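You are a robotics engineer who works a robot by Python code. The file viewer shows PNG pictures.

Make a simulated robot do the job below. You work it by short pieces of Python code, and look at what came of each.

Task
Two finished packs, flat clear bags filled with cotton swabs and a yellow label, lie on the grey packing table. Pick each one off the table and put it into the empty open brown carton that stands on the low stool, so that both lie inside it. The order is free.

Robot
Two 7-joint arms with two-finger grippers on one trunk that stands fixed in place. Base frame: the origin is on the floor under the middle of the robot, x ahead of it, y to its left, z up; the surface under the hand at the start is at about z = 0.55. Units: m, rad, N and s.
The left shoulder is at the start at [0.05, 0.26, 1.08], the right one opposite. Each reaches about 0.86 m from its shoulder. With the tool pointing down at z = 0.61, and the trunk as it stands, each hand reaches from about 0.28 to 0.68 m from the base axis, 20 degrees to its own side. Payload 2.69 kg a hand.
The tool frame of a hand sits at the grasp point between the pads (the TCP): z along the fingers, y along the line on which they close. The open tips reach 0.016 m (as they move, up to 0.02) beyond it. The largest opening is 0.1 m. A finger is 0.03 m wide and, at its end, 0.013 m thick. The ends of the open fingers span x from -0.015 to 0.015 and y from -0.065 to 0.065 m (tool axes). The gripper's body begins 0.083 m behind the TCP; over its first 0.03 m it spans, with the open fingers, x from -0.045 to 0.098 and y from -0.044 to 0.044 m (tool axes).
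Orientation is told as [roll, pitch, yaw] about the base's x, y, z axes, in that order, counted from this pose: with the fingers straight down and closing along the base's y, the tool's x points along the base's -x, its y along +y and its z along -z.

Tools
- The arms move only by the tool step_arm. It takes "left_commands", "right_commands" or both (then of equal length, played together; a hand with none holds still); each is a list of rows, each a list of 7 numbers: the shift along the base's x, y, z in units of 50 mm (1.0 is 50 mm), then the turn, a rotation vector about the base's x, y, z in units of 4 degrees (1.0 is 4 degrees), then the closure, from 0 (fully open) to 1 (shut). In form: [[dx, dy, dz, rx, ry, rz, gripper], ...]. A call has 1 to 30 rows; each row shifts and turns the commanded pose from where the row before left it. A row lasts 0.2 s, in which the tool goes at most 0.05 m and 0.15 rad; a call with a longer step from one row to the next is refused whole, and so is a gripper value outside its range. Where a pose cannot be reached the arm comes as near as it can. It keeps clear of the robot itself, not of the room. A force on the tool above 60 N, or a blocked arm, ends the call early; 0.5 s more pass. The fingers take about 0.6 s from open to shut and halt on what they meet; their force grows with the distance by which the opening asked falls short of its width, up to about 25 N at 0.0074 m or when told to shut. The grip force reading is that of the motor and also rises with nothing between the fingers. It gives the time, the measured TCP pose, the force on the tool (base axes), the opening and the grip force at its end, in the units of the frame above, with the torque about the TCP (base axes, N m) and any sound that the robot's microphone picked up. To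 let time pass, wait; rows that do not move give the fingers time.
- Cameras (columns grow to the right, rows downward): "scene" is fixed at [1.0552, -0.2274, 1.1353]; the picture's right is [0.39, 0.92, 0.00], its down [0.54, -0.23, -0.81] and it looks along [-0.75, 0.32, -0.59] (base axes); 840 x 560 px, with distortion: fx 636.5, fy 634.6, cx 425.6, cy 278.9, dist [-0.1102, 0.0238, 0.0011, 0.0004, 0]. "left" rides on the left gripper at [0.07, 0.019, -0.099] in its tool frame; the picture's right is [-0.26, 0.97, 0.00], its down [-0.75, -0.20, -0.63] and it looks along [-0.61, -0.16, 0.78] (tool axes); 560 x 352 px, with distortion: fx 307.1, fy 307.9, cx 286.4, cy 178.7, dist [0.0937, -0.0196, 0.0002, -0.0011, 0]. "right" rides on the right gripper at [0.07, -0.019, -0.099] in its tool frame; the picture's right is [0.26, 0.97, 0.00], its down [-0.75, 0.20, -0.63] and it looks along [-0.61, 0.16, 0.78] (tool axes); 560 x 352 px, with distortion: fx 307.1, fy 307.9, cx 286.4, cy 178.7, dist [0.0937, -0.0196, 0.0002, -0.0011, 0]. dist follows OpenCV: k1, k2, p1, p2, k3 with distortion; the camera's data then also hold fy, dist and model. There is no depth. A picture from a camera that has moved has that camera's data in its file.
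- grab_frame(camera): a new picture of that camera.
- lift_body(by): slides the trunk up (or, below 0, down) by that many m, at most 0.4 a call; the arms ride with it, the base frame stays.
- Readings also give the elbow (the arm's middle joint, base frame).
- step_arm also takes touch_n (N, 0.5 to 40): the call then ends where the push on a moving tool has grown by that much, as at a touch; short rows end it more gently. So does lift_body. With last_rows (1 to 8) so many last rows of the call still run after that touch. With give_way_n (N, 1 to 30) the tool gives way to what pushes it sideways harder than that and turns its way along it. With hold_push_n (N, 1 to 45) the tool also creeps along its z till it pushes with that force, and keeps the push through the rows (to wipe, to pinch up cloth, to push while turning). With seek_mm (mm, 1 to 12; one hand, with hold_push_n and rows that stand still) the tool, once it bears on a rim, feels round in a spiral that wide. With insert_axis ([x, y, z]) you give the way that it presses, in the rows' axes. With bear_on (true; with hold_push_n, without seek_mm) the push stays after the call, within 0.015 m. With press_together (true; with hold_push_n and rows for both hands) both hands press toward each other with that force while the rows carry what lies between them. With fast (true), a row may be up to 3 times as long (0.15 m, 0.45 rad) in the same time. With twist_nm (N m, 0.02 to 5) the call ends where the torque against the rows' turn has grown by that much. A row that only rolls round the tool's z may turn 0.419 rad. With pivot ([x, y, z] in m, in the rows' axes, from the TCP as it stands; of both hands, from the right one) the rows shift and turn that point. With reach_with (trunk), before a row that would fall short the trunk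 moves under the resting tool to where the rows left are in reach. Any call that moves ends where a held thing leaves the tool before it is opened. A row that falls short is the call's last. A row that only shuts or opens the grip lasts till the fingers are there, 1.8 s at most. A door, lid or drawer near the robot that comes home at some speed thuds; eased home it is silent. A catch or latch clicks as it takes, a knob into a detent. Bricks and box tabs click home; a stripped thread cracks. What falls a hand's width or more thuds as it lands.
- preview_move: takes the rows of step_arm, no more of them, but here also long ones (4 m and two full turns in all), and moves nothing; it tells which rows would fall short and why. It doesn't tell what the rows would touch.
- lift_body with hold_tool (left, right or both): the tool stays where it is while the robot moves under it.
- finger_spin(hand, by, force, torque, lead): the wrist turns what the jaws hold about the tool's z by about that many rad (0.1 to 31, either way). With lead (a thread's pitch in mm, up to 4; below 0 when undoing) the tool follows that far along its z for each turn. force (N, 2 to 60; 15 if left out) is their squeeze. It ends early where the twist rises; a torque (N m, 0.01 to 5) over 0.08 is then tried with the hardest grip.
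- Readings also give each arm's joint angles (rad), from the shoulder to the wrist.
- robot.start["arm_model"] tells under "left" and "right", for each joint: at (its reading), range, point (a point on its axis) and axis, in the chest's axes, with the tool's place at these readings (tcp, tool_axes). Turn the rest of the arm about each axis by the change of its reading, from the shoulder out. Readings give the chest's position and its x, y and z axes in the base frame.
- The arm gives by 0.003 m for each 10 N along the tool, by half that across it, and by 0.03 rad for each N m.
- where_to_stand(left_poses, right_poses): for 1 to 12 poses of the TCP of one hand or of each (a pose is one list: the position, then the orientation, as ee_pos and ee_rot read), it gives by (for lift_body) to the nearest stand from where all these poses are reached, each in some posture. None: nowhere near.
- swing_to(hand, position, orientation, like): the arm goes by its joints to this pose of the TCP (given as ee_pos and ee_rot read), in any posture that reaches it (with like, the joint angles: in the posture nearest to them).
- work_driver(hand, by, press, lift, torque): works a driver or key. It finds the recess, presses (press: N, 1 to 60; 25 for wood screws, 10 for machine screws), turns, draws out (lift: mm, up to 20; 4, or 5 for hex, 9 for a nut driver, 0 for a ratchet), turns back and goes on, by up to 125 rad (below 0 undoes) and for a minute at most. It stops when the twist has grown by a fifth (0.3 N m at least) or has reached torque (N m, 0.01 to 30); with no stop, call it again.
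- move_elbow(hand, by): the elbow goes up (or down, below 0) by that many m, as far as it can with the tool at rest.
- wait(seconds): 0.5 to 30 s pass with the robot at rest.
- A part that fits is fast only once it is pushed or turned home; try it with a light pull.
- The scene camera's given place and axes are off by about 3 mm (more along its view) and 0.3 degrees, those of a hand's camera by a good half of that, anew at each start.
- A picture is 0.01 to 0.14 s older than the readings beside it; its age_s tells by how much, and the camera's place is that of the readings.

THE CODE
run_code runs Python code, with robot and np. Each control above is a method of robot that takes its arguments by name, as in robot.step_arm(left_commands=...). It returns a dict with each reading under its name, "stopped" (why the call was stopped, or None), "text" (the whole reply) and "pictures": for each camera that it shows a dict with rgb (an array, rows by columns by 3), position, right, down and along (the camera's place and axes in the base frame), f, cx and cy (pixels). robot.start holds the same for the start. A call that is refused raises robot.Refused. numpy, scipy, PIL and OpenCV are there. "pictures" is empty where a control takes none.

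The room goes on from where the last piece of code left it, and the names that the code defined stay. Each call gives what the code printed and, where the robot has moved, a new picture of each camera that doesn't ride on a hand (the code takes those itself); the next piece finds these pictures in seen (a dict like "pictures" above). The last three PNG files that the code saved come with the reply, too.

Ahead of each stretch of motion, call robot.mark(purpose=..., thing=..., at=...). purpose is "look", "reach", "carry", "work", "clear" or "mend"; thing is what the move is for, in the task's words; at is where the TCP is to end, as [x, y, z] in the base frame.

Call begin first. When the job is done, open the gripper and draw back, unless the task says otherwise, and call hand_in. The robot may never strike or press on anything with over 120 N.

Request:
begin()

```text
The code runs in /workdir/runs/start0.
time_s: 0.0
left_ee_pos: [0.5591, 0.261, 0.7899]
left_ee_rot: [0.0, 0.0, 0.002]
left_wrist_force: [0.2, -0.7, 0.5]
left_wrist_torque: [-0.05, 0.0, 0.04]
left_finger_gap: 0.0998
left_grip_force: 0.1
left_joint angles: [1.068, 0.635, -1.037, 1.438, 1.143, -1.719, 0.663]
left_elbow: [0.301, 0.4427, 0.9573]
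right_ee_pos: [0.5303, -0.2683, 0.8266]
right_ee_rot: [0.0, -0.001, 0.001]
right_wrist_force: [0.3, -0.2, -0.4]
right_wrist_torque: [0.0, -0.03, 0.0]
right_finger_gap: 0.1
right_grip_force: 0.1
right_joint angles: [1.312, 0.789, -1.347, 1.595, -1.751, 1.614, -2.36]
right_elbow: [0.2889, -0.4813, 1.0233]
trunk travel left (down, up): [-0.138, 0.184]
chest position: [0.0004, 0.0006, 1.0799]
chest axes: [[1.0, 0.0004, 0.0], [-0.0004, 1.0, 0.0], [0.0, 0.0, 1.0]]
at 0 s; pictures: scene
```

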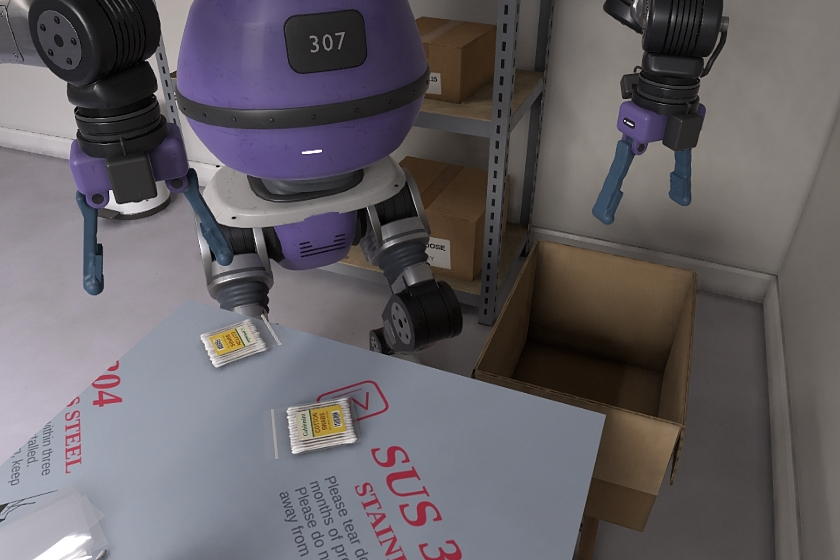

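```python
from PIL import Image
import cv2
print({k:(v if k not in('pictures','text','arm_model') else '') for k,v in robot.start.items()})
P={}
for c in ['scene','left','right']:
    r=robot.grab_frame(camera=c)
    p=r['pictures'][c]; P[c]=p
    print(c,{k:v for k,v in p.items() if k!='rgb'})
    im=Image.fromarray(p['rgb']); im=im.resize((im.width*2,im.height*2),Image.LANCZOS); im.save(c+'.png')
```

```text
{'stopped': None, 'text': '', 'time_s': 0.0, 'left_ee_pos': [0.5591, 0.261, 0.7899], 'left_ee_rot': [0.0, 0.0, 0.002], 'left_wrist_force': [0.2, -0.7, 0.5], 'left_wrist_torque': [-0.05, 0.0, 0.04], 'left_finger_gap': 0.0998, 'left_grip_force': 0.1, 'left_joint angles': [1.068, 0.635, -1.037, 1.438, 1.143, -1.719, 0.663], 'left_elbow': [0.301, 0.4427, 0.9573], 'right_ee_pos': [0.5303, -0.2683, 0.8266], 'right_ee_rot': [0.0, -0.001, 0.001], 'right_wrist_force': [0.3, -0.2, -0.4], 'right_wrist_torque': [0.0, -0.03, 0.0], 'right_finger_gap': 0.1, 'right_grip_force': 0.1, 'right_joint angles': [1.312, 0.789, -1.347, 1.595, -1.751, 1.614, -2.36], 'right_elbow': [0.2889, -0.4813, 1.0233], 'trunk travel left (down, up)': [-0.138, 0.184], 'chest position': [0.0004, 0.0006, 1.0799], 'chest axes': [[1.0, 0.0004, 0.0], [-0.0004, 1.0, 0.0], [0.0, 0.0, 1.0]], 'pictures': '', 'arm_model': ''}
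scene {'position': array([ 1.0552, -0.2274,  1.1353]), 'right': array([0.3919, 0.92  , 0.    ]), 'down': array([ 0.5383, -0.2293, -0.8109]), 'along': array([-0.7461,  0.3178, -0.5851]), 'f': 636.5, 'cx': 425.6, 'cy': 278.9, 'fy': 634.6, 'dist': array([-0.1102,  0.0238,  0.0011,  0.0004,  0.    ]), 'model': 'radial', 'age_s': 0.06}
left {'position': array([0.4881, 0.2811, 0.89  ]), 'right': array([0.2562, 0.9666, 0.    ]), 'down': array([ 0.7513, -0.1991,  0.6291]), 'along': array([ 0.6082, -0.1611, -0.7773]), 'f': 307.1, 'cx': 286.4, 'cy': 178.7, 'fy': 307.9, 'dist': array([ 0.0937, -0.0196,  0.0002, -0.0011,  0.    ]), 'model': 'radial', 'age_s': 0.033}
right {'position': array([ 0.4616, -0.2891,  0.9254]), 'right': array([-2.586e-01,  9.660e-01,  4.000e-04]), 'down': array([0.7497, 0.2005, 0.6307]), 'along': array([ 0.6091,  0.1635, -0.776 ]), 'f': 307.1, 'cx': 286.4, 'cy': 178.7, 'fy': 307.9, 'dist': array([ 0.0937, -0.0196,  0.0002, -0.0011,  0.    ]), 'model': 'radial', 'age_s': 0.024}
at 0 s; pictures: scene.png, left.png, right.png
```

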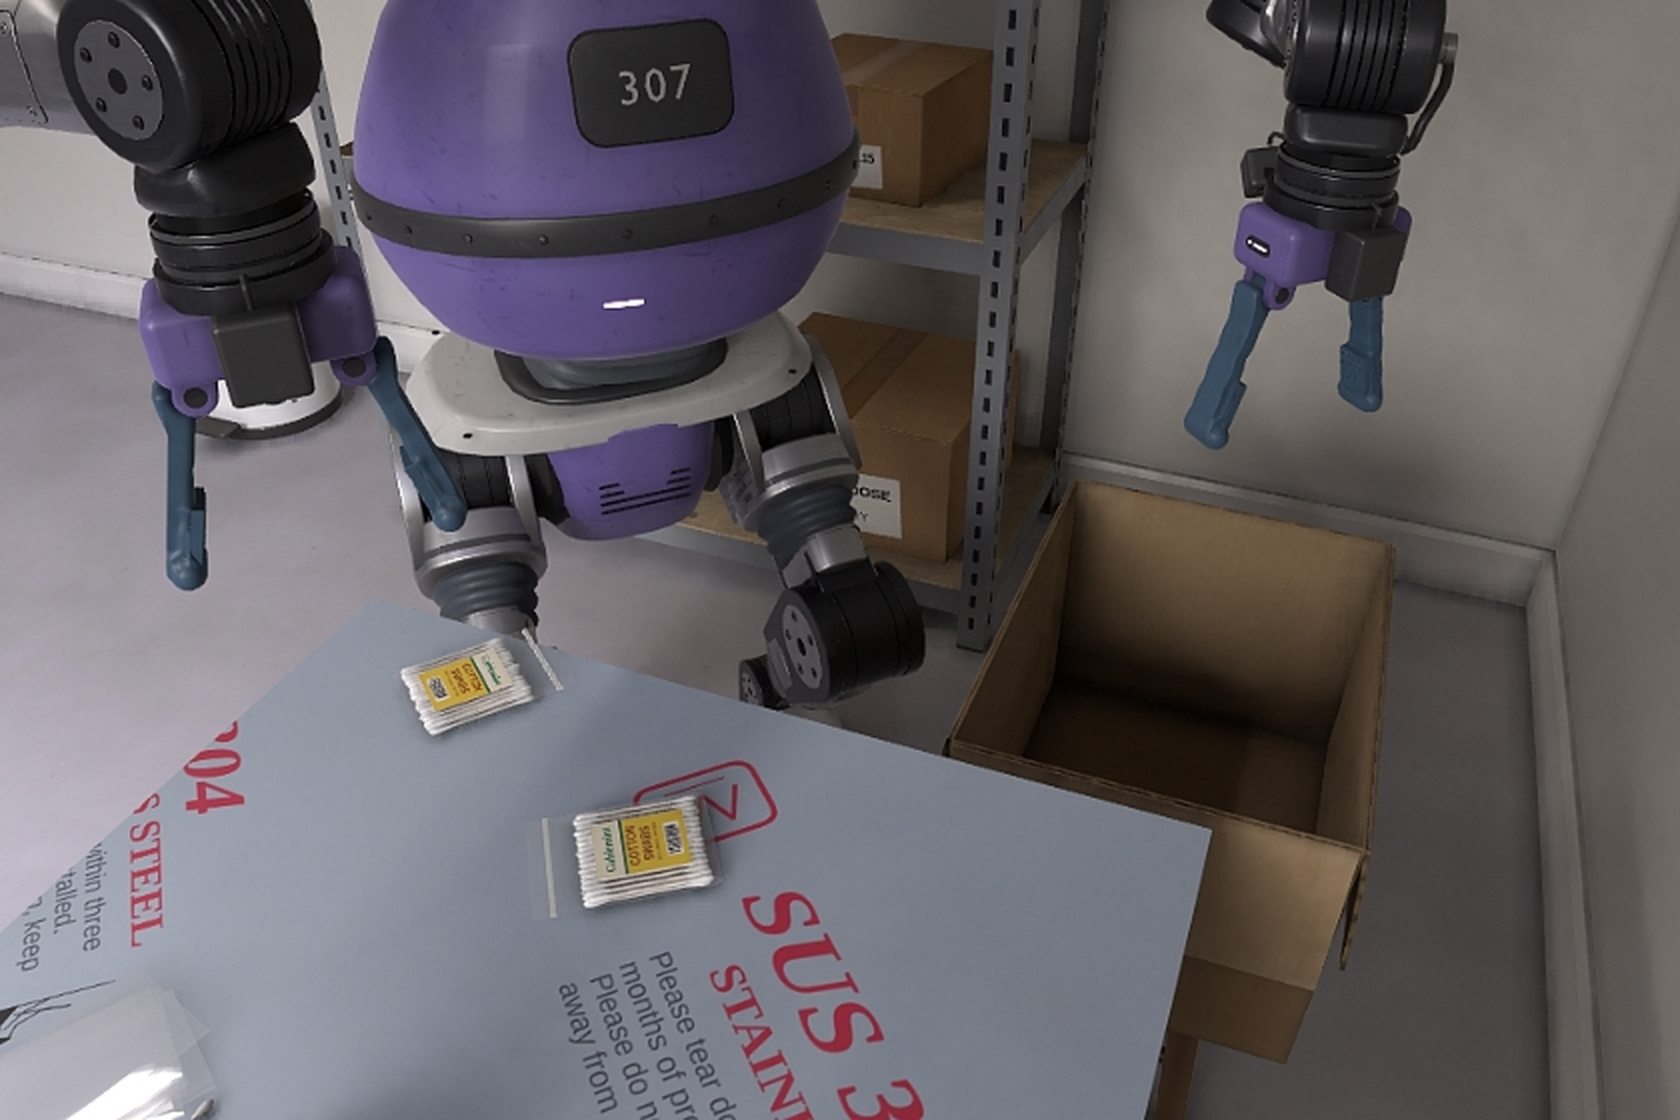

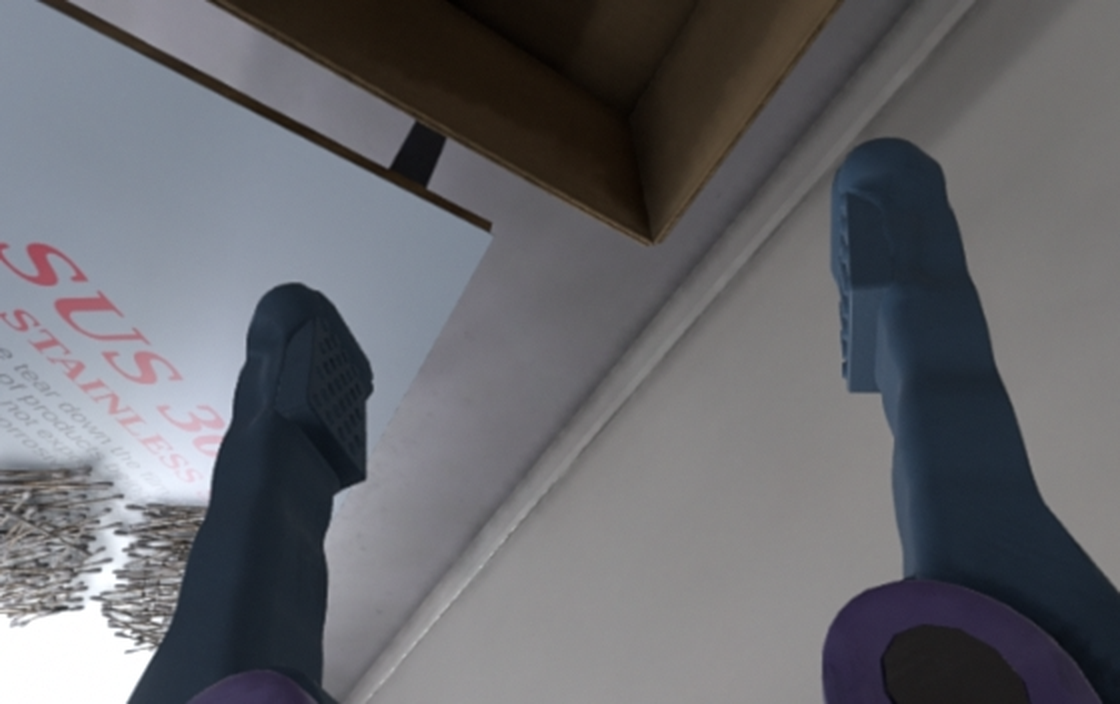

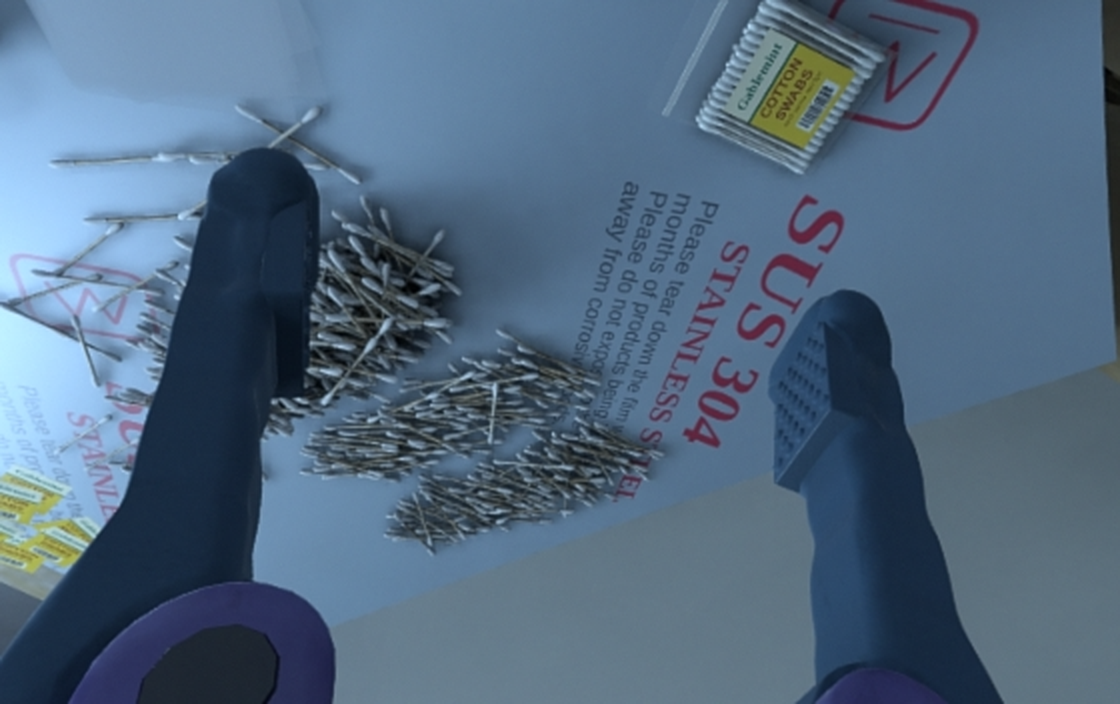

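```python
def K(p): return np.array([[p['f'],0,p['cx']],[0,p['fy'],p['cy']],[0,0,1.]])
def ray(p,u,v):
    n=cv2.undistortPointsIter(np.array([[[u,v]]],float),K(p),np.array(p['dist'],float),None,None,(3,100,1e-9))[0,0]
    d=n[0]*np.array(p['right'])+n[1]*np.array(p['down'])+np.array(p['along'])
    return np.array(p['position']),d/np.linalg.norm(d)
def onz(p,u,v,z):
    o,d=ray(p,u,v); return o+d*(z-o[2])/d[2]
def tri(*obs):
    A=np.zeros((3,3));b=np.zeros(3);R=[]
    for p,u,v in obs:
        o,d=ray(p,u,v);M=np.eye(3)-np.outer(d,d);A+=M;b+=M@o;R.append((o,M))
    x=np.linalg.solve(A,b); return x,[round(float(np.linalg.norm(M@(x-o))),4) for o,M in R]
def proj(p,X):
    X=np.atleast_2d(np.array(X,float))-p['position']
    C=X@np.array([p['right'],p['down'],p['along']]).T
    return cv2.projectPoints(C,np.zeros(3),np.zeros(3),K(p),np.array(p['dist'],float))[0][:,0]
def crop(p,box,s,name,gain=1):
    a=np.clip(p['rgb'].astype(float)*gain,0,255).astype(np.uint8)
    im=Image.fromarray(a).crop(box); im=im.resize((im.width*s,im.height*s),Image.BICUBIC); im.save(name)
np.set_printoptions(precision=4,suppress=True)
S,L,R=P['scene'],P['left'],P['right']
h=lambda u,v:(u/2-.25,v/2-.25)
print('table corner',tri((S,*h(1212,830)),(L,*h(492,234))))
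print('carton corner',tri((S,*h(1368,850)),(L,*h(654,245))))
print('zip end',tri((S,*h(553,917)),(R,*h(666,114))))
print('pack corner',tri((S,*h(713,883)),(R,*h(803,172))))
print('pack corner',tri((S,*h(586,907)),(R,*h(699,125))))
crop(S,(180,295,300,385),9,'a.png');crop(S,(250,370,400,475),8,'b.png');crop(R,(320,0,500,110),7,'c.png',1.4)
```

```text
table corner (array([0.6519, 0.1862, 0.5426]), [0.0009, 0.0009])
carton corner (array([0.6951, 0.2817, 0.5239]), [0.0001, 0.0001])
zip end (array([ 0.564 , -0.2042,  0.549 ]), [0.0005, 0.0005])
pack corner (array([ 0.5755, -0.1107,  0.5499]), [0.0005, 0.0005])
pack corner (array([ 0.5647, -0.1841,  0.5501]), [0.0003, 0.0003])
at 0 s; pictures: a.png, b.png, c.png
```

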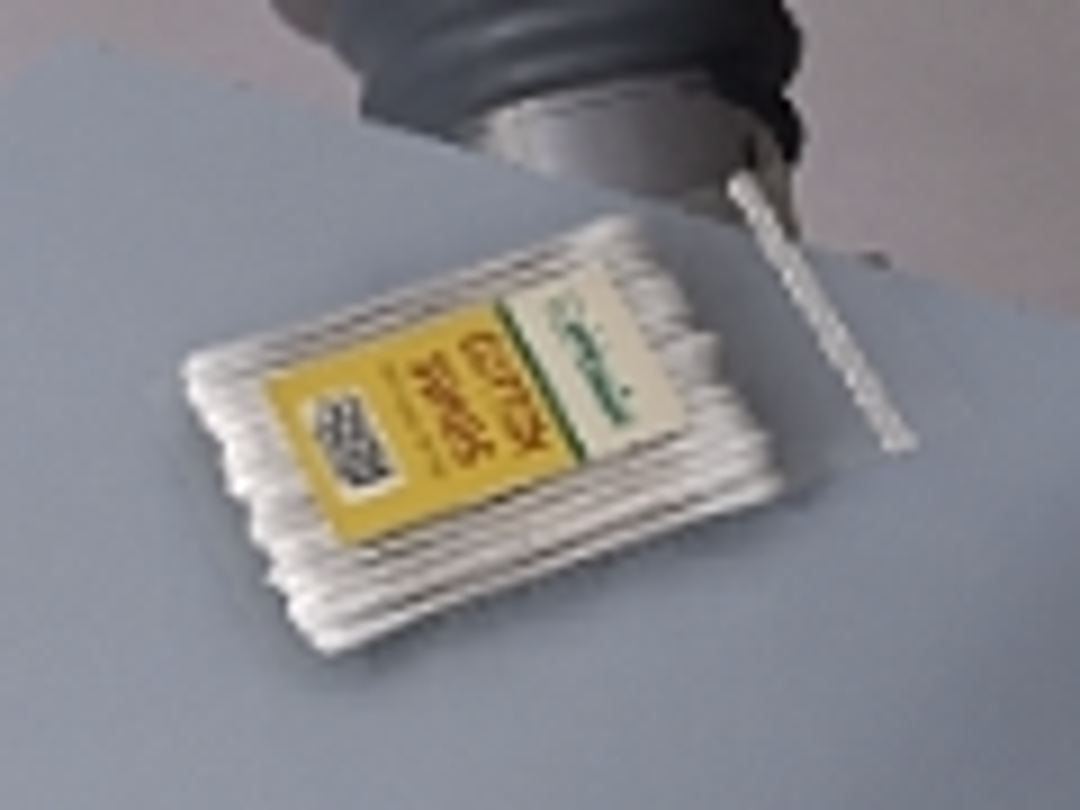

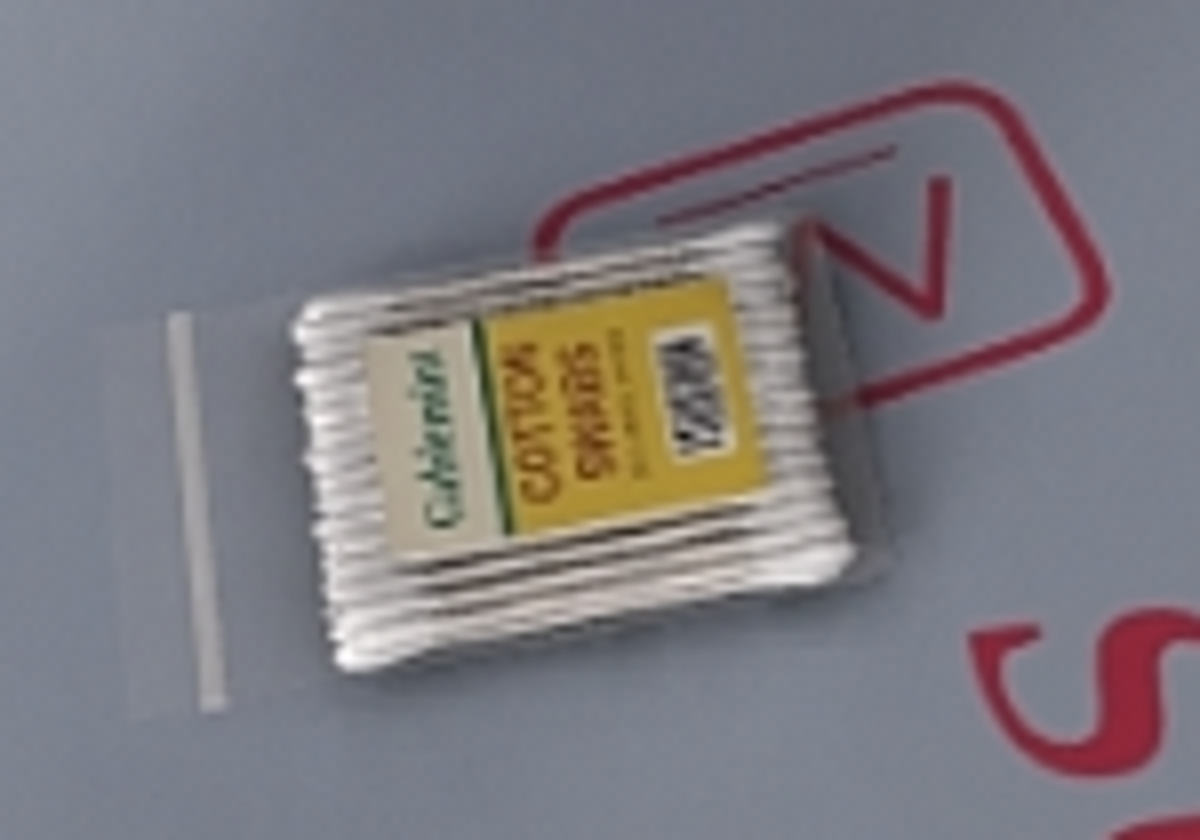

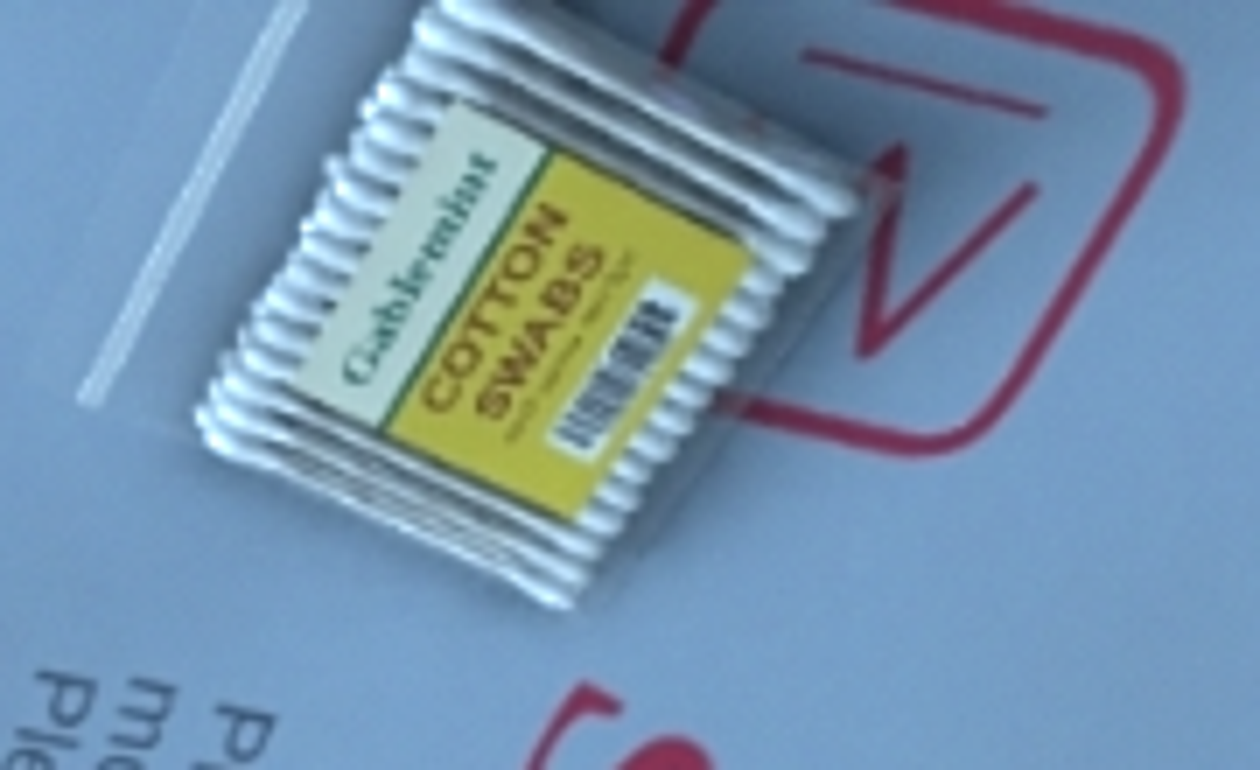

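```python
def cp(box,s): return lambda u,v:(box[0]+u/s-.5,box[1]+v/s-.5)
a=cp((180,295),9);b=cp((250,370),8);c=cp((320,0),7)
for n,pb,pc in [('V tip',(936,320),(866,358)),('V end',(940,178),(1036,186)),('line end',(897,150),(1048,113)),('line st',(657,224),(803,53)),('S',(972,634),(585,682)),
  ('lab1',(724,277),(752,246)),('lab2',(768,489),(575,520)),('lab3',(510,535),(381,434)),('lab4',(477,319),(553,148)),('lab5',(364,337),(459,98)),('lab6',(393,555),(290,385)),('zip',(214,710),(88,405))]:
    print(n,tri((S,*b(*pb)),(R,*c(*pc))))
print('B corners');
for q in [(296,305),(780,222),(858,572),(340,672)]: print(onz(S,*b(*q),.552))
for q in [(430,-10),(865,200),(570,612),(190,440)]: print('  r',onz(R,*c(*q),.552))
print('B bag')
for q in [(95,325),(130,720),(895,570),(820,215),(180,312),(214,710)]: print(onz(S,*b(*q),.55))
print('A corners')
for q in [(182,360),(625,212),(790,490),(322,657)]: print(onz(S,*a(*q),.552))
print('A label')
for q in [(262,378),(603,262),(688,425),(343,545)]: print(onz(S,*a(*q),.558))
print('A zip')
for q in [(735,175),(905,448)]: print(onz(S,*a(*q),.55))
print('table')
for q in [(373,600),(1212,830),(1150,1118),(0,925)]: print(onz(S,*h(*q),.544))
print('carton')
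for q in [(1075,480),(1394,545),(1368,850),(948,742)]: print(onz(S,*h(*q),.524))
for q in [(654,245),(215,0),(842,0)]: print(' l',onz(L,*h(*q),.524))
for z in [.2,.25,.28,.3,.32,.35]:
    print(z,onz(S,*h(1057,682),z),onz(S,*h(1330,742),z),onz(L,*h(630,113),z))
```

```text
V tip (array([ 0.5281, -0.0822,  0.5445]), [0.0004, 0.0004])
V end (array([ 0.4995, -0.0718,  0.5445]), [0.0003, 0.0003])
line end (array([ 0.4903, -0.0761,  0.5438]), [0.0003, 0.0003])
line st (array([ 0.4916, -0.1168,  0.5442]), [0.0, 0.0])
S (array([ 0.5896, -0.0982,  0.5455]), [0.0002, 0.0002])
lab1 (array([ 0.5158, -0.1128,  0.5535]), [0.0007, 0.0007])
lab2 (array([ 0.5605, -0.1193,  0.5555]), [0.0003, 0.0003])
lab3 (array([ 0.5551, -0.1573,  0.5562]), [0.0007, 0.0007])
lab4 (array([ 0.5106, -0.1504,  0.5547]), [0.0006, 0.0006])
lab5 (array([ 0.5078, -0.1675,  0.555 ]), [0.0006, 0.0006])
lab6 (array([ 0.5518, -0.1745,  0.5555]), [0.0012, 0.0012])
zip (array([ 0.5646, -0.2046,  0.5496]), [0.0008, 0.0008])
B corners
[ 0.4942 -0.1747  0.552 ]
[ 0.5061 -0.1003  0.552 ]
[ 0.5774 -0.111   0.552 ]
[ 0.5665 -0.1855  0.552 ]
  r [ 0.4968 -0.1779  0.552 ]
  r [ 0.5063 -0.0997  0.552 ]
  r [ 0.5763 -0.1108  0.552 ]
  r [ 0.5651 -0.1872  0.552 ]
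B bag
[ 0.4845 -0.2044  0.55  ]
[ 0.5619 -0.2154  0.55  ]
[ 0.5775 -0.1055  0.55  ]
[ 0.5052 -0.0936  0.55  ]
[ 0.4868 -0.1916  0.55  ]
[ 0.5647 -0.2038  0.55  ]
A corners
[ 0.31   -0.2576  0.552 ]
[ 0.3004 -0.1853  0.552 ]
[ 0.3775 -0.1742  0.552 ]
[ 0.3873 -0.2466  0.552 ]
A label
[ 0.3269 -0.2461  0.558 ]
[ 0.3194 -0.1913  0.558 ]
[ 0.3637 -0.1863  0.558 ]
[ 0.3707 -0.2399  0.558 ]
A zip
[ 0.2952 -0.1666  0.55  ]
[ 0.3725 -0.1555  0.55  ]
table
[ 0.207  -0.2674  0.544 ]
[0.6534 0.186  0.544 ]
[0.8016 0.043  0.544 ]
[ 0.445  -0.5152  0.544 ]
carton
[0.2432 0.3372 0.524 ]
[0.4381 0.5364 0.524 ]
[0.6951 0.2815 0.524 ]
[0.5    0.0808 0.524 ]
 l [0.6951 0.2818 0.524 ]
 l [0.5046 0.0902 0.524 ]
 l [0.5841 0.3969 0.524 ]
0.2 [0.1682 0.398  0.2   ] [0.3685 0.6168 0.2   ] [0.7152 0.2845 0.2   ]
0.25 [0.2157 0.3646 0.25  ] [0.4052 0.5716 0.25  ] [0.6987 0.2843 0.25  ]
0.28 [0.2441 0.3445 0.28  ] [0.4273 0.5445 0.28  ] [0.6888 0.2841 0.28  ]
0.3 [0.2631 0.3312 0.3   ] [0.4419 0.5265 0.3   ] [0.6823 0.284  0.3   ]
0.32 [0.282  0.3178 0.32  ] [0.4566 0.5084 0.32  ] [0.6757 0.2839 0.32  ]
0.35 [0.3105 0.2977 0.35  ] [0.4786 0.4814 0.35  ] [0.6658 0.2838 0.35  ]
at 0 s; pictures: none, as the robot has not moved
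```

```python
from scipy.spatial.transform import Rotation as Rot
print(robot.start['arm_model'])
d=np.radians
def wts(hand,poses):
    try:
        r=robot.where_to_stand(**{hand+'_poses':poses}); return r['text']
    except robot.Refused as e: return 'REF '+str(e)
for hand in ['left','right']:
    for n,p in [('B-',[.536,-.143,.563,0,0,d(-98.7)]),('B+',[.536,-.143,.563,0,0,d(81.3)]),('A-',[.344,-.216,.563,0,0,d(-82.4)]),('A+',[.344,-.216,.563,0,0,d(97.6)]),('C1',[.42,.36,.335,0,0,d(-45)]),('C2',[.51,.26,.335,0,0,d(-45)]),('C3',[.48,.21,.45,0,0,d(90)])]:
        print(hand,n,wts(hand,[[float(x) for x in p]]))
```

```text
{'left': {'at': [1.06797, 0.63565, -1.03585, 1.43867, 1.14232, -1.71897, 0.6627], 'range': [[-1.15192, 2.96706], [-0.40143, 2.56563], [-2.56563, 2.56563], [0.03491, 2.51327], [-2.86234, 2.86234], [-2.00713, 2.00713], [-3.00197, 3.00197]], 'point': [[0.05, 0.1914, 0.0], [0.05, 0.26, 0.0], [0.1198, 0.3188, -0.0384], [0.2965, 0.4421, -0.124], [0.3886, 0.3934, -0.1171], [0.5583, 0.2611, -0.085], [0.5583, 0.2611, -0.14]], 'axis': [[0.0, -1.0, 0.0], [0.482, 0.0, 0.8762], [-0.7051, -0.5937, 0.3879], [-0.1495, -0.4102, -0.8997], [-0.7801, 0.608, -0.1476], [-0.6148, -0.7887, 0.0], [-0.0001, 0.0, 1.0]], 'slides': [False, False, False, False, False, False, False], 'tcp': [0.5583, 0.2611, -0.29], 'tool_axes': [[-1.0, -0.0006, -0.0001], [-0.0006, 1.0, 0.0], [0.0001, 0.0, -1.0]]}, 'right': {'at': [1.31266, 0.78889, -1.34652, 1.59506, -1.75057, 1.61391, -2.35951], 'range': [[-1.15192, 2.96706], [-0.40143, 2.56563], [-2.56563, 2.56563], [0.03491, 2.51327], [-2.86234, 2.86234], [-2.00713, 2.00713], [-3.00197, 3.00197]], 'point': [[0.05, -0.1914, 0.0], [0.05, -0.26, 0.0], [0.1174, -0.3303, -0.0178], [0.2893, -0.4804, -0.0586], [0.3759, -0.4222, -0.0578], [0.5302, -0.269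, -0.0485], [0.5301, -0.269, -0.1035]], 'axis': [[0.0, -1.0, 0.0], [-0.2552, 0.0, -0.9669], [0.6813, -0.7096, -0.1798], [0.0963, -0.1567, 0.9829], [0.7089, 0.704, 0.0428], [-0.7047, 0.7095, 0.0001], [-0.0003, -0.0001, -1.0]], 'slides': [False, False, False, False, False, False, False], 'tcp': [0.5301, -0.269, -0.2535], 'tool_axes': [[-1.0, 0.0001, 0.0003], [0.0001, 1.0, -0.0001], [-0.0003, -0.0001, -1.0]]}}
left B- by: None
left B+ by: None
left A- by: None
left A+ by: None
left C1 by: -0.1
left C2 by: None
left C3 by: -0.1
right B- by: -0.1
right B+ by: -0.1
right A- by: 0.0
right A+ by: 0.0
right C1 by: None
right C2 by: None
right C3 by: None
at 0 s; pictures: scene
```

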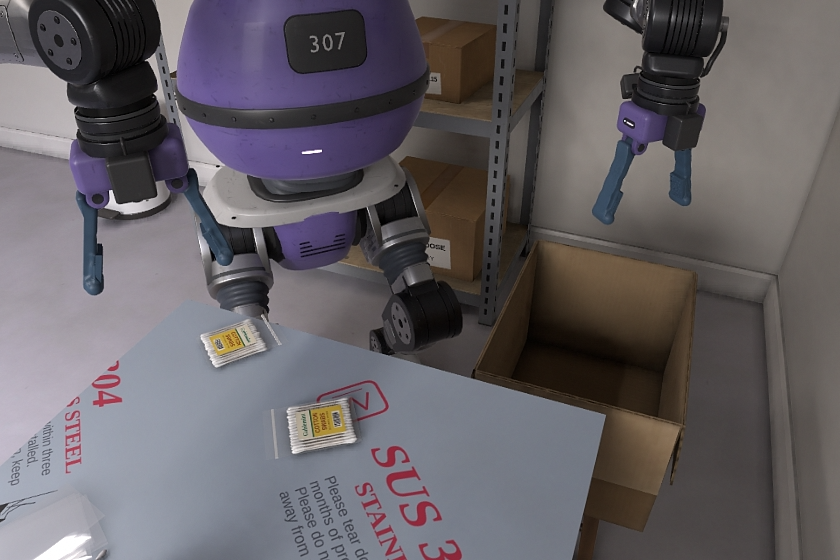

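```python
def ori(yaw,tilt,side=0):
    # tilt about the closing axis; >0: fingers point outward (camera side goes down)
    return Rot.from_euler('z',yaw,degrees=True)*Rot.from_euler('x',side,degrees=True)*Rot.from_euler('y',-tilt,degrees=True)
def pose(p,Q): return [float(x) for x in list(p)+list(Q.as_euler('xyz'))]
T0=np.diag([-1.,1,-1])
print(ori(-90,30).as_matrix()@T0)
for n,p,y in [('B',[.536,-.143,.563],-98.7),('A',[.344,-.216,.563],-82.4)]:
    for t in [10,15,20,25,30,35,40,45,50,60]:
        print(n,t,wts('left',[pose(p,ori(y,t))]),'| flipped',wts('left',[pose(p,ori(y+180,-t))]))
for p in [[.48,.2,.5],[.48,.2,.45],[.46,.22,.4],[.42,.26,.45]]:
    for t in [20,30,45,60]:
        print('R',p,t,wts('right',[pose(p,ori(55,t))]))
```

```text
[[-0.     1.     0.   ]
 [ 0.866  0.    -0.5  ]
 [-0.5    0.    -0.866]]
B 10 by: None | flipped by: None
B 15 by: None | flipped by: None
B 20 by: None | flipped by: None
B 25 by: None | flipped by: None
B 30 by: None | flipped by: None
B 35 by: None | flipped by: None
B 40 by: None | flipped by: None
B 45 by: None | flipped by: None
B 50 by: None | flipped by: None
B 60 by: None | flipped by: None
A 10 by: -0.1 | flipped by: -0.1
A 15 by: -0.1 | flipped by: -0.1
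A 20 by: -0.1 | flipped by: -0.1
A 25 by: -0.1 | flipped by: -0.1
A 30 by: -0.1 | flipped by: -0.1
A 35 by: -0.1 | flipped by: -0.1
A 40 by: -0.1 | flipped by: -0.1
A 45 by: -0.1 | flipped by: -0.1
A 50 by: -0.1 | flipped by: -0.1
A 60 by: -0.1 | flipped by: -0.1
R [0.48, 0.2, 0.5] 20 by: None
R [0.48, 0.2, 0.5] 30 by: -0.1
R [0.48, 0.2, 0.5] 45 by: -0.1
R [0.48, 0.2, 0.5] 60 by: -0.1
R [0.48, 0.2, 0.45] 20 by: None
R [0.48, 0.2, 0.45] 30 by: None
R [0.48, 0.2, 0.45] 45 by: None
R [0.48, 0.2, 0.45] 60 by: None
R [0.46, 0.22, 0.4] 20 by: None
R [0.46, 0.22, 0.4] 30 by: None
R [0.46, 0.22, 0.4] 45 by: None
R [0.46, 0.22, 0.4] 60 by: None
R [0.42, 0.26, 0.45] 20 by: None
R [0.42, 0.26, 0.45] 30 by: None
R [0.42, 0.26, 0.45] 45 by: None
R [0.42, 0.26, 0.45] 60 by: None
at 0 s; pictures: scene
```

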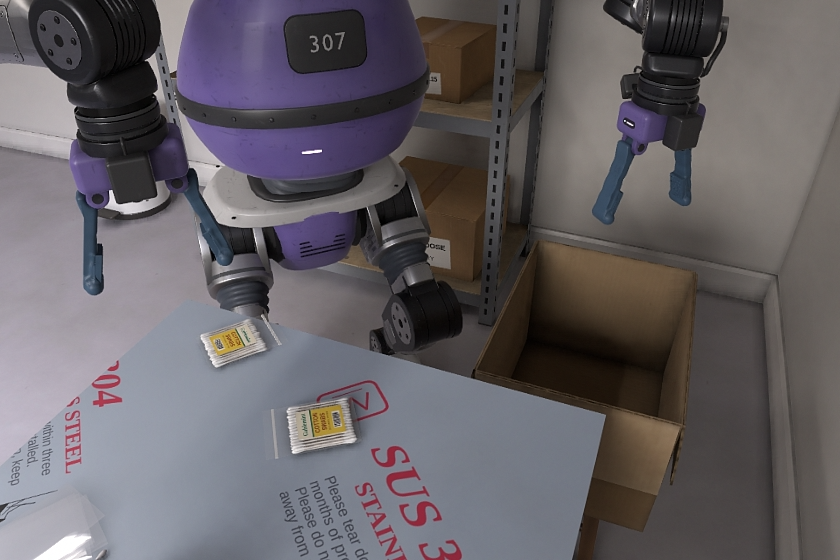

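```python
from scipy.optimize import least_squares
AM=robot.start['arm_model']
def fk(hand,q,chest):
    m=AM[hand]; Rm=np.eye(3); t=np.zeros(3); pts=[]
    for i in range(7):
        p=np.array(m['point'][i]); ax=np.array(m['axis'][i]); ax=ax/np.linalg.norm(ax)
        pts.append(Rm@p+t+chest)
        Ri=Rot.from_rotvec(ax*(q[i]-m['at'][i])).as_matrix()
        t=t+Rm@(p-Ri@p); Rm=Rm@Ri
    return Rm@np.array(m['tcp'])+t+chest, Rm@np.array(m['tool_axes']).T, np.array(pts)
def ik(hand,p,Q,cz,q0=None,marg=.05):
    m=AM[hand]; rg=np.array(m['range']); q0=np.array(m['at'] if q0 is None else q0); ch=np.array([0,0,cz])
    Rt=Q.as_matrix()@T0
    def f(q):
        x,Rm,_=fk(hand,q,ch)
        return np.r_[(x-p)*10,Rot.from_matrix(Rm@Rt.T).as_rotvec()*2,(q-q0)*.005]
    s=least_squares(f,np.clip(q0,rg[:,0]+marg+1e-3,rg[:,1]-marg-1e-3),bounds=(rg[:,0]+marg,rg[:,1]-marg))
    x,Rm,pts=fk(hand,s.x,ch)
    return s.x,np.linalg.norm(x-p),pts
for n,p,y in [('B',[.536,-.143,.563],-98.7),('A',[.344,-.216,.563],-82.4)]:
    for t in [0,10,20,25,30,35,45]:
        q,e,pts=ik('left',np.array(p),ori(y,t),.945)
        print(n,t,q.round(2),round(e,4),'elbow',pts[3].round(3),'d',np.linalg.norm(pts[5]-pts[1]).round(3))
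def longrow(p0,Q0,p1,Q1,g): return [float(x) for x in np.r_[(np.array(p1)-p0)/.05,np.degrees((Q1*Q0.inv()).as_rotvec())/4,g]]
p0=np.array(robot.start['left_ee_pos']);Q0=Rot.from_euler('xyz',robot.start['left_ee_rot'])
for t in [10,20,30]:
    r=robot.preview_move(left_commands=[longrow(p0,Q0,[.536,-.143,.563+.135],ori(-98.7,t),0)])
    print(t,r['text'])
    r=robot.preview_move(left_commands=[longrow(p0,Q0,[.536,-.143,.563],ori(-98.7,t),0)])
    print(t,r['text'])
```

```text
B 0 [ 1.22 -0.35 -1.57  0.61  1.27 -1.31 -0.73] 0.0124 elbow [0.334 0.128 0.84 ] d 0.632
B 10 [ 1.22 -0.35 -1.56  0.53  1.42 -1.23 -0.85] 0.001 elbow [0.334 0.128 0.84 ] d 0.638
B 20 [ 1.07 -0.26 -1.21  0.66  1.17 -1.25 -0.92] 0.0 elbow [0.329 0.158 0.801] d 0.628
B 25 [ 1.04 -0.22 -1.17  0.71  1.21 -1.21 -0.95] 0.0 elbow [0.329 0.172 0.79 ] d 0.623
B 30 [ 1.01 -0.18 -1.13  0.75  1.24 -1.18 -1.  ] 0.0 elbow [0.326 0.183 0.78 ] d 0.62
B 35 [ 0.97 -0.16 -1.08  0.77  1.29 -1.15 -1.06] 0.0 elbow [0.322 0.192 0.77 ] d 0.618
B 45 [ 0.9  -0.13 -0.97  0.77  1.37 -1.11 -1.21] 0.0 elbow [0.312 0.201 0.752] d 0.618
A 0 [ 1.03 -0.35 -1.57  1.16  1.02 -1.48  0.09] 0.0124 elbow [0.309 0.128 0.788] d 0.565
A 10 [ 0.97 -0.32 -1.52  1.21  0.94 -1.41  0.07] 0.0 elbow [0.303 0.138 0.771] d 0.557
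A 20 [ 0.93 -0.21 -1.51  1.36  0.88 -1.27  0.09] 0.0 elbow [0.305 0.173 0.754] d 0.531
A 25 [ 0.9  -0.16 -1.51  1.41  0.85 -1.19  0.1 ] 0.0 elbow [0.304 0.189 0.745] d 0.52
A 30 [ 0.87 -0.11 -1.5   1.46  0.82 -1.1   0.1 ] 0.0 elbow [0.301 0.205 0.737] d 0.511
A 35 [ 0.84 -0.06 -1.5   1.5   0.78 -1.01  0.09] 0.0 elbow [0.296 0.22  0.728] d 0.503
A 45 [ 0.78  0.02 -1.48  1.55  0.73 -0.82  0.06] 0.0 elbow [0.283 0.246 0.711] d 0.492
10 every row is in reach
10 left hand would fall short: row 1 (row 1: the arm would meet the robot's body; short by 0.059 m and 0.209 rad; no clear posture reaches the last pose from here; with reach_with the robot looks for a place from which the rows are in reach)
20 every row is in reach
20 left hand would fall short: row 1 (row 1: joint 2 at its end (1 is at the shoulder); short by 0.041 m and 0.157 rad; the last pose is in reach with the trunk moved by -0.1 m; with reach_with the robot looks for a place from which the rows are in reach)
30 every row is in reach
30 left hand would fall short: row 1 (row 1: joint 2 at its end (1 is at the shoulder); short by 0.033 m and 0.122 rad; the last pose is in reach with the trunk moved by -0.1 m; with reach_with the robot looks for a place from which the rows are in reach)
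at 0 s; pictures: scene
```

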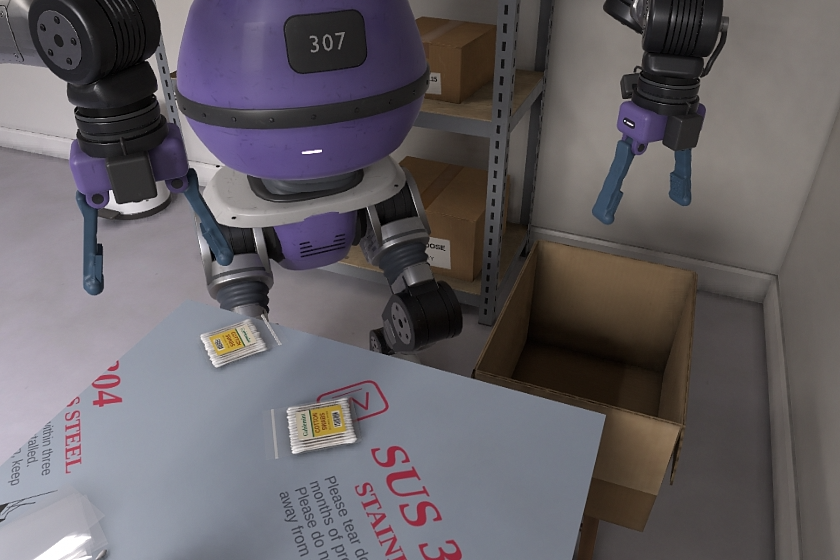

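```python
from PIL import ImageDraw
im=Image.fromarray(np.clip(S['rgb']*1.5,0,255).astype(np.uint8)).resize((840*4,560*4),Image.BICUBIC);dr=ImageDraw.Draw(im)
for hand in ['left','right']:
    x,Rm,pts=fk(hand,AM[hand]['at'],np.array([0,0,1.08]))
    for back in [0,.05,.083,.113,.15,.205]:
        c0=x-Rm[:,2]*back
        r_=.05
        ring=[c0+r_*(np.cos(t)*Rm[:,0]+np.sin(t)*Rm[:,1]) for t in np.linspace(0,2*np.pi,40)]
        dr.line([tuple(v) for v in (proj(S,ring)+.5)*4],fill=(0,255,0),width=1)
im.crop((2200,0,3200,1000)).save('a.png');im.crop((0,0,1100,1250)).save('b.png')
crop(S,(450,220,730,560),4,'c.png',2.2)
```

```text
at 0 s; pictures: a.png, b.png, c.png
```

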